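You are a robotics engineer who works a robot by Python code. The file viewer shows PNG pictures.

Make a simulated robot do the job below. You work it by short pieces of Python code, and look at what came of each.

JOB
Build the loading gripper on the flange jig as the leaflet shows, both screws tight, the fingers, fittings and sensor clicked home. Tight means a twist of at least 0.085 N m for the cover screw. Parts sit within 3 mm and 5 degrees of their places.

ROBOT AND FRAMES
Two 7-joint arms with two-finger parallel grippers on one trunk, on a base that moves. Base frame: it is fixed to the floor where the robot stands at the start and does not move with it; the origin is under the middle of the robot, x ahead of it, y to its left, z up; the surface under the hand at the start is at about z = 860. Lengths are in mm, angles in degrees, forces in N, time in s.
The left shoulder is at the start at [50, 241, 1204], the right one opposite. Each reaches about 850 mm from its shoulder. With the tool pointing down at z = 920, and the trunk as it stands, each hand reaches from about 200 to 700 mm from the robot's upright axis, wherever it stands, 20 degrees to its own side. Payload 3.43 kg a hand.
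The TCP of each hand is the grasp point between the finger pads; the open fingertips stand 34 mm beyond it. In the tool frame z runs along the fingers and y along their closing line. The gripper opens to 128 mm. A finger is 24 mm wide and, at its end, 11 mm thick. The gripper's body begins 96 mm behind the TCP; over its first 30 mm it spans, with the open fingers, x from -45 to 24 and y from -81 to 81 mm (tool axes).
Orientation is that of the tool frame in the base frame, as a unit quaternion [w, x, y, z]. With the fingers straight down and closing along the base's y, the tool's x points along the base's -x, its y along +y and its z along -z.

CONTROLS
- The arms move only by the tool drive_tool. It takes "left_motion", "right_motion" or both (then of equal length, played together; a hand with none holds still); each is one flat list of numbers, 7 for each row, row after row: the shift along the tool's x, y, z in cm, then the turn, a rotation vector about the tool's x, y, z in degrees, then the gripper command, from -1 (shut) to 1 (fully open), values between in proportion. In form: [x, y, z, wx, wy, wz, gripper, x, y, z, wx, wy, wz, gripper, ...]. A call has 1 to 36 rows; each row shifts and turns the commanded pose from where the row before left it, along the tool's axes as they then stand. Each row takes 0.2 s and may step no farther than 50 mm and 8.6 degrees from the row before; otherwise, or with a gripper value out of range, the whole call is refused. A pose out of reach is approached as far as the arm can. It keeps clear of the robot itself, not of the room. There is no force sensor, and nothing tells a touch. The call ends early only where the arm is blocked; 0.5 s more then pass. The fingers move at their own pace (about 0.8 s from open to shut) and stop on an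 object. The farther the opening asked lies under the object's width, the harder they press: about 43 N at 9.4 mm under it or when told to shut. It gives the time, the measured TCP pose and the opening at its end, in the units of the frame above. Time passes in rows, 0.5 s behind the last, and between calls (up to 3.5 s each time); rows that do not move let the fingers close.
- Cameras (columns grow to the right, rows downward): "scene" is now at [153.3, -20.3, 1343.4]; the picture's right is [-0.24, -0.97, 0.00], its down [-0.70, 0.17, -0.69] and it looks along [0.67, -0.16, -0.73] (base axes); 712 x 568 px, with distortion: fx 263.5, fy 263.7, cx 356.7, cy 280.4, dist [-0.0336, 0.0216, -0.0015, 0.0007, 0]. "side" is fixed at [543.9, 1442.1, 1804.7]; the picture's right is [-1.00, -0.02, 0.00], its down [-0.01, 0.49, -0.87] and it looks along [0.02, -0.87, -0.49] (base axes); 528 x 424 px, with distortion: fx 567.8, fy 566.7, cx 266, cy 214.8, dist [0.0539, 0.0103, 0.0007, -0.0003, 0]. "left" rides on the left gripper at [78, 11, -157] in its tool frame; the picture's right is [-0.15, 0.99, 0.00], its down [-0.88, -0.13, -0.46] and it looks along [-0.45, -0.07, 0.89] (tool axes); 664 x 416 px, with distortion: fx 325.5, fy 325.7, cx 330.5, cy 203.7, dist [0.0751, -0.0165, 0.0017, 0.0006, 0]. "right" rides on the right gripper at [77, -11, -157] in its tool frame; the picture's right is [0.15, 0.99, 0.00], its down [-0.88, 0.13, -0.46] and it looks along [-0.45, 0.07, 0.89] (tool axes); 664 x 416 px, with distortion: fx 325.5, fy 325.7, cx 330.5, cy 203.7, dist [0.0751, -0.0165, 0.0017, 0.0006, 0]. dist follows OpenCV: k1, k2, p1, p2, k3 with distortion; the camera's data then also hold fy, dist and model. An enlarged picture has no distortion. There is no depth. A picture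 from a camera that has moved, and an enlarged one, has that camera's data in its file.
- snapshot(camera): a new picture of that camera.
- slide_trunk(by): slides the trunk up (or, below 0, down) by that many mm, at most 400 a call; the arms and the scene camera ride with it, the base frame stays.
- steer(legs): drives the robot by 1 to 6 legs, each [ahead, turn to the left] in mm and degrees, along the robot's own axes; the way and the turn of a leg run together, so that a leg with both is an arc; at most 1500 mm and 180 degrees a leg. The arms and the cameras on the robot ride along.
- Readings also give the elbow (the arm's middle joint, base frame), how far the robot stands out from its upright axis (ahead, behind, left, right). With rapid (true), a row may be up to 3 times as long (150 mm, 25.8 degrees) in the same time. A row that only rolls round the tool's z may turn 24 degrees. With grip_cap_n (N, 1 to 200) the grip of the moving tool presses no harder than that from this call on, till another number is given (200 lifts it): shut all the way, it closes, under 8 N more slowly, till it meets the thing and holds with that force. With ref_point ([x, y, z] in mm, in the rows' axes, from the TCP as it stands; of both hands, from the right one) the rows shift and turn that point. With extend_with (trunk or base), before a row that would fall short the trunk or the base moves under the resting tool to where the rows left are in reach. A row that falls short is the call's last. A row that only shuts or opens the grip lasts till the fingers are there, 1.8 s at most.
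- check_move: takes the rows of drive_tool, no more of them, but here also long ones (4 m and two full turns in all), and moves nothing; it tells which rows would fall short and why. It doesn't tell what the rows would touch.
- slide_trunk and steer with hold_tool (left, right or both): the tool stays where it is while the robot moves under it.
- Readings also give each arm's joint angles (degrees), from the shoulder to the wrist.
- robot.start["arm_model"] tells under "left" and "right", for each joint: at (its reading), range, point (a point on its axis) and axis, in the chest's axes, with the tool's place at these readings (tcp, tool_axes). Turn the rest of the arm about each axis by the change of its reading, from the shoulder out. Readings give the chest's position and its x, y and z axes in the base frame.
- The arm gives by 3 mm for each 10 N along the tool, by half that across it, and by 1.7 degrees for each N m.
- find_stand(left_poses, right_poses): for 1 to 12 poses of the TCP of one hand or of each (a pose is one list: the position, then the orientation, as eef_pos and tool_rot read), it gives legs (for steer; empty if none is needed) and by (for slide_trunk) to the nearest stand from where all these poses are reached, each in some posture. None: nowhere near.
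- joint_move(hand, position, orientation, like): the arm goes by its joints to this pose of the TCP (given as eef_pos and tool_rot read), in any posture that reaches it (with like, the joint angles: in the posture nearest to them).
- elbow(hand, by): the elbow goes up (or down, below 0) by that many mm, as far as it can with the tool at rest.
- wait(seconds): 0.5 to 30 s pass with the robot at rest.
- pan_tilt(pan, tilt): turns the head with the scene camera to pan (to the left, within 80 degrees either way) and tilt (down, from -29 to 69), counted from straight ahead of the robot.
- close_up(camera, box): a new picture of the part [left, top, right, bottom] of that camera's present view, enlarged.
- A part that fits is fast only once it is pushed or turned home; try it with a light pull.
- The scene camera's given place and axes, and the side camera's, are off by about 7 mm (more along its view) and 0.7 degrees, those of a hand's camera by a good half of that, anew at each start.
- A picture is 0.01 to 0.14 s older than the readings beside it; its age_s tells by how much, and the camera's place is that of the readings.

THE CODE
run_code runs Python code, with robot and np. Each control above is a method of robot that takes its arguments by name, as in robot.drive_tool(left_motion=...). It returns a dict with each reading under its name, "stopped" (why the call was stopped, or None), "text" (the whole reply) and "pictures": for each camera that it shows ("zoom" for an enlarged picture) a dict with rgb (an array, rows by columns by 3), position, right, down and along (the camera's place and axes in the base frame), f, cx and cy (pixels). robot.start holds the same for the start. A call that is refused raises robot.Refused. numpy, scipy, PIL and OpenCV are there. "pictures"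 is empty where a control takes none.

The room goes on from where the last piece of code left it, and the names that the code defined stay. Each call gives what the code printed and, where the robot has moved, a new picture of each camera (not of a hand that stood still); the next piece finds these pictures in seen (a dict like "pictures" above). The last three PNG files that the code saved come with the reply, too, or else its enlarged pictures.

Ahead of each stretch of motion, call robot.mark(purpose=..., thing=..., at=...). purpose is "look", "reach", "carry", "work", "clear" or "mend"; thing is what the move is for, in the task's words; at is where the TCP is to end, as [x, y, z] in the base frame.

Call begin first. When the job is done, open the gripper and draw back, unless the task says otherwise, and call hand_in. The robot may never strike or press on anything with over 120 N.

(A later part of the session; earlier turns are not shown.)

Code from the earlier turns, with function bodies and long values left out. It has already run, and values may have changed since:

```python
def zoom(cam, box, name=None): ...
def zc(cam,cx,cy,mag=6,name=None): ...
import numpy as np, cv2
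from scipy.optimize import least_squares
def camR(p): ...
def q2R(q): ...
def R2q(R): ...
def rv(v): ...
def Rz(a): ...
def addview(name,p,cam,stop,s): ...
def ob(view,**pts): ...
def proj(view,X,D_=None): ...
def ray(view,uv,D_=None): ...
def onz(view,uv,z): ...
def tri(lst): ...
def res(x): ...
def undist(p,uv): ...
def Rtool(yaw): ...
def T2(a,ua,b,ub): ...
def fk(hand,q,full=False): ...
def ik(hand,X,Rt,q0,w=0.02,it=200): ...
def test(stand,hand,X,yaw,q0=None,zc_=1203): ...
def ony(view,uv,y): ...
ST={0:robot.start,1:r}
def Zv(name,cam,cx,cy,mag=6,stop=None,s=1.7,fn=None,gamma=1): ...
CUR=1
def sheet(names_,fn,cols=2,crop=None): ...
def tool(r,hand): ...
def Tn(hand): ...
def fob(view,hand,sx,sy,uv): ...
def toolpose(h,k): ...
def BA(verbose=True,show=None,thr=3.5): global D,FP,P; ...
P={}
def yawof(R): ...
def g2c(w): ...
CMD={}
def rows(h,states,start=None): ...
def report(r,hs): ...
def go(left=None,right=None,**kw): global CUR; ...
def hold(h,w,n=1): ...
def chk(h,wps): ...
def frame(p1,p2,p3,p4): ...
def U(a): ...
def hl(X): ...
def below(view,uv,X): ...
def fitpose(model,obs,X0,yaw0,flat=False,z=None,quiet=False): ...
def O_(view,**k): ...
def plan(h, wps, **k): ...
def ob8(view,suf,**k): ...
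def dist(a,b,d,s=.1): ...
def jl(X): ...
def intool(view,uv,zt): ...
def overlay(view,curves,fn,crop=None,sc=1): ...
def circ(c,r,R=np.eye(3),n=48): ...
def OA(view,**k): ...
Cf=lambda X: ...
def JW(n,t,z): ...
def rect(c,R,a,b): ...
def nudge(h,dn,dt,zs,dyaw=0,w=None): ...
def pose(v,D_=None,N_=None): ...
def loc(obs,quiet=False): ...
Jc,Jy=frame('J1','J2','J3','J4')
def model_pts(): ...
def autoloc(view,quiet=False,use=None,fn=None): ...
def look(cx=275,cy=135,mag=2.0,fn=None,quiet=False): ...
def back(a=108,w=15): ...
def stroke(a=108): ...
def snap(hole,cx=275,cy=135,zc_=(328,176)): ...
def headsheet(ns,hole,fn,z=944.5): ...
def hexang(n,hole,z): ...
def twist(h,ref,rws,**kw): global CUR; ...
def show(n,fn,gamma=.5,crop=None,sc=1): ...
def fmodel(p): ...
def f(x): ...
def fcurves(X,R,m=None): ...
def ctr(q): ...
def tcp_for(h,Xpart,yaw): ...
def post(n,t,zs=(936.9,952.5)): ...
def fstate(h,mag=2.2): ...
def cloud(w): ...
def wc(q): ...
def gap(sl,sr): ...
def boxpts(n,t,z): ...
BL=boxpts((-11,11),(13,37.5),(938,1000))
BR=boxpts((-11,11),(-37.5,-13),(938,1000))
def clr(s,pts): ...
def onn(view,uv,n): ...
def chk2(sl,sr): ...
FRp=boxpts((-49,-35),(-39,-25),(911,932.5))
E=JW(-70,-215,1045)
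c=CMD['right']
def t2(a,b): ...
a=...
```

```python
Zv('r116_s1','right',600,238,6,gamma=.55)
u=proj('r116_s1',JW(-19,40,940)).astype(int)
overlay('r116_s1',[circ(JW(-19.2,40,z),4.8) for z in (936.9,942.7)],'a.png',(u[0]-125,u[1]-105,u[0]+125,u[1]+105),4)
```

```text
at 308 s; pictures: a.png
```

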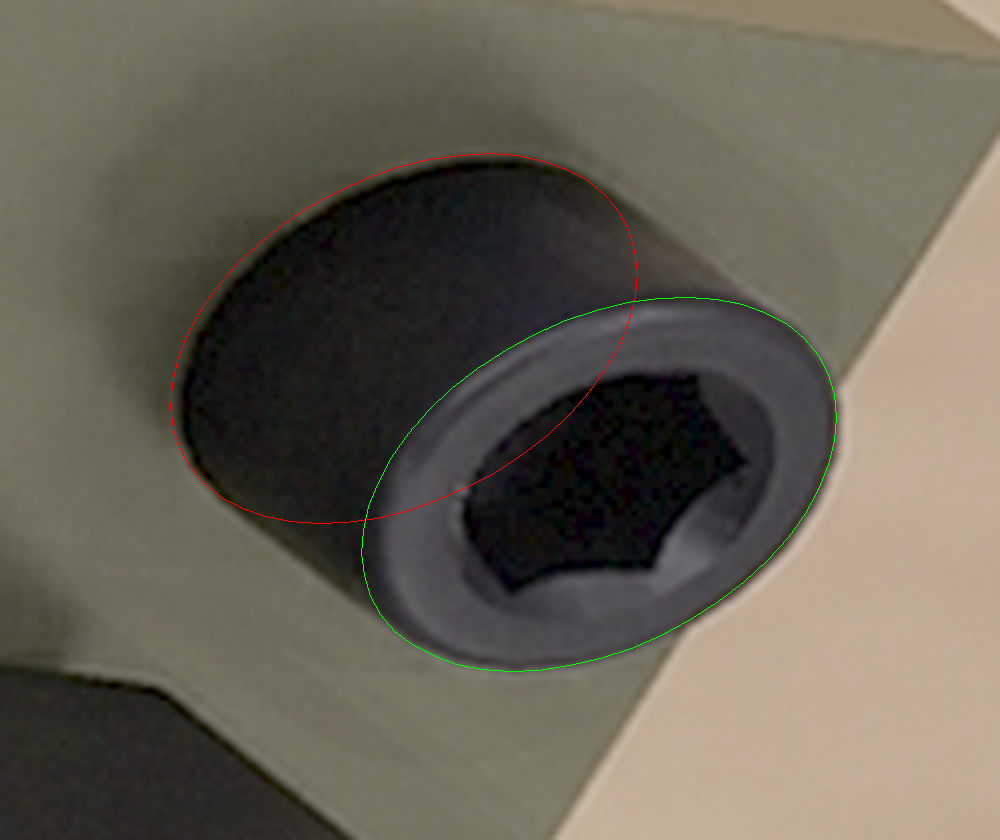

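Request:
hand_in()

```text
Handed in.
```

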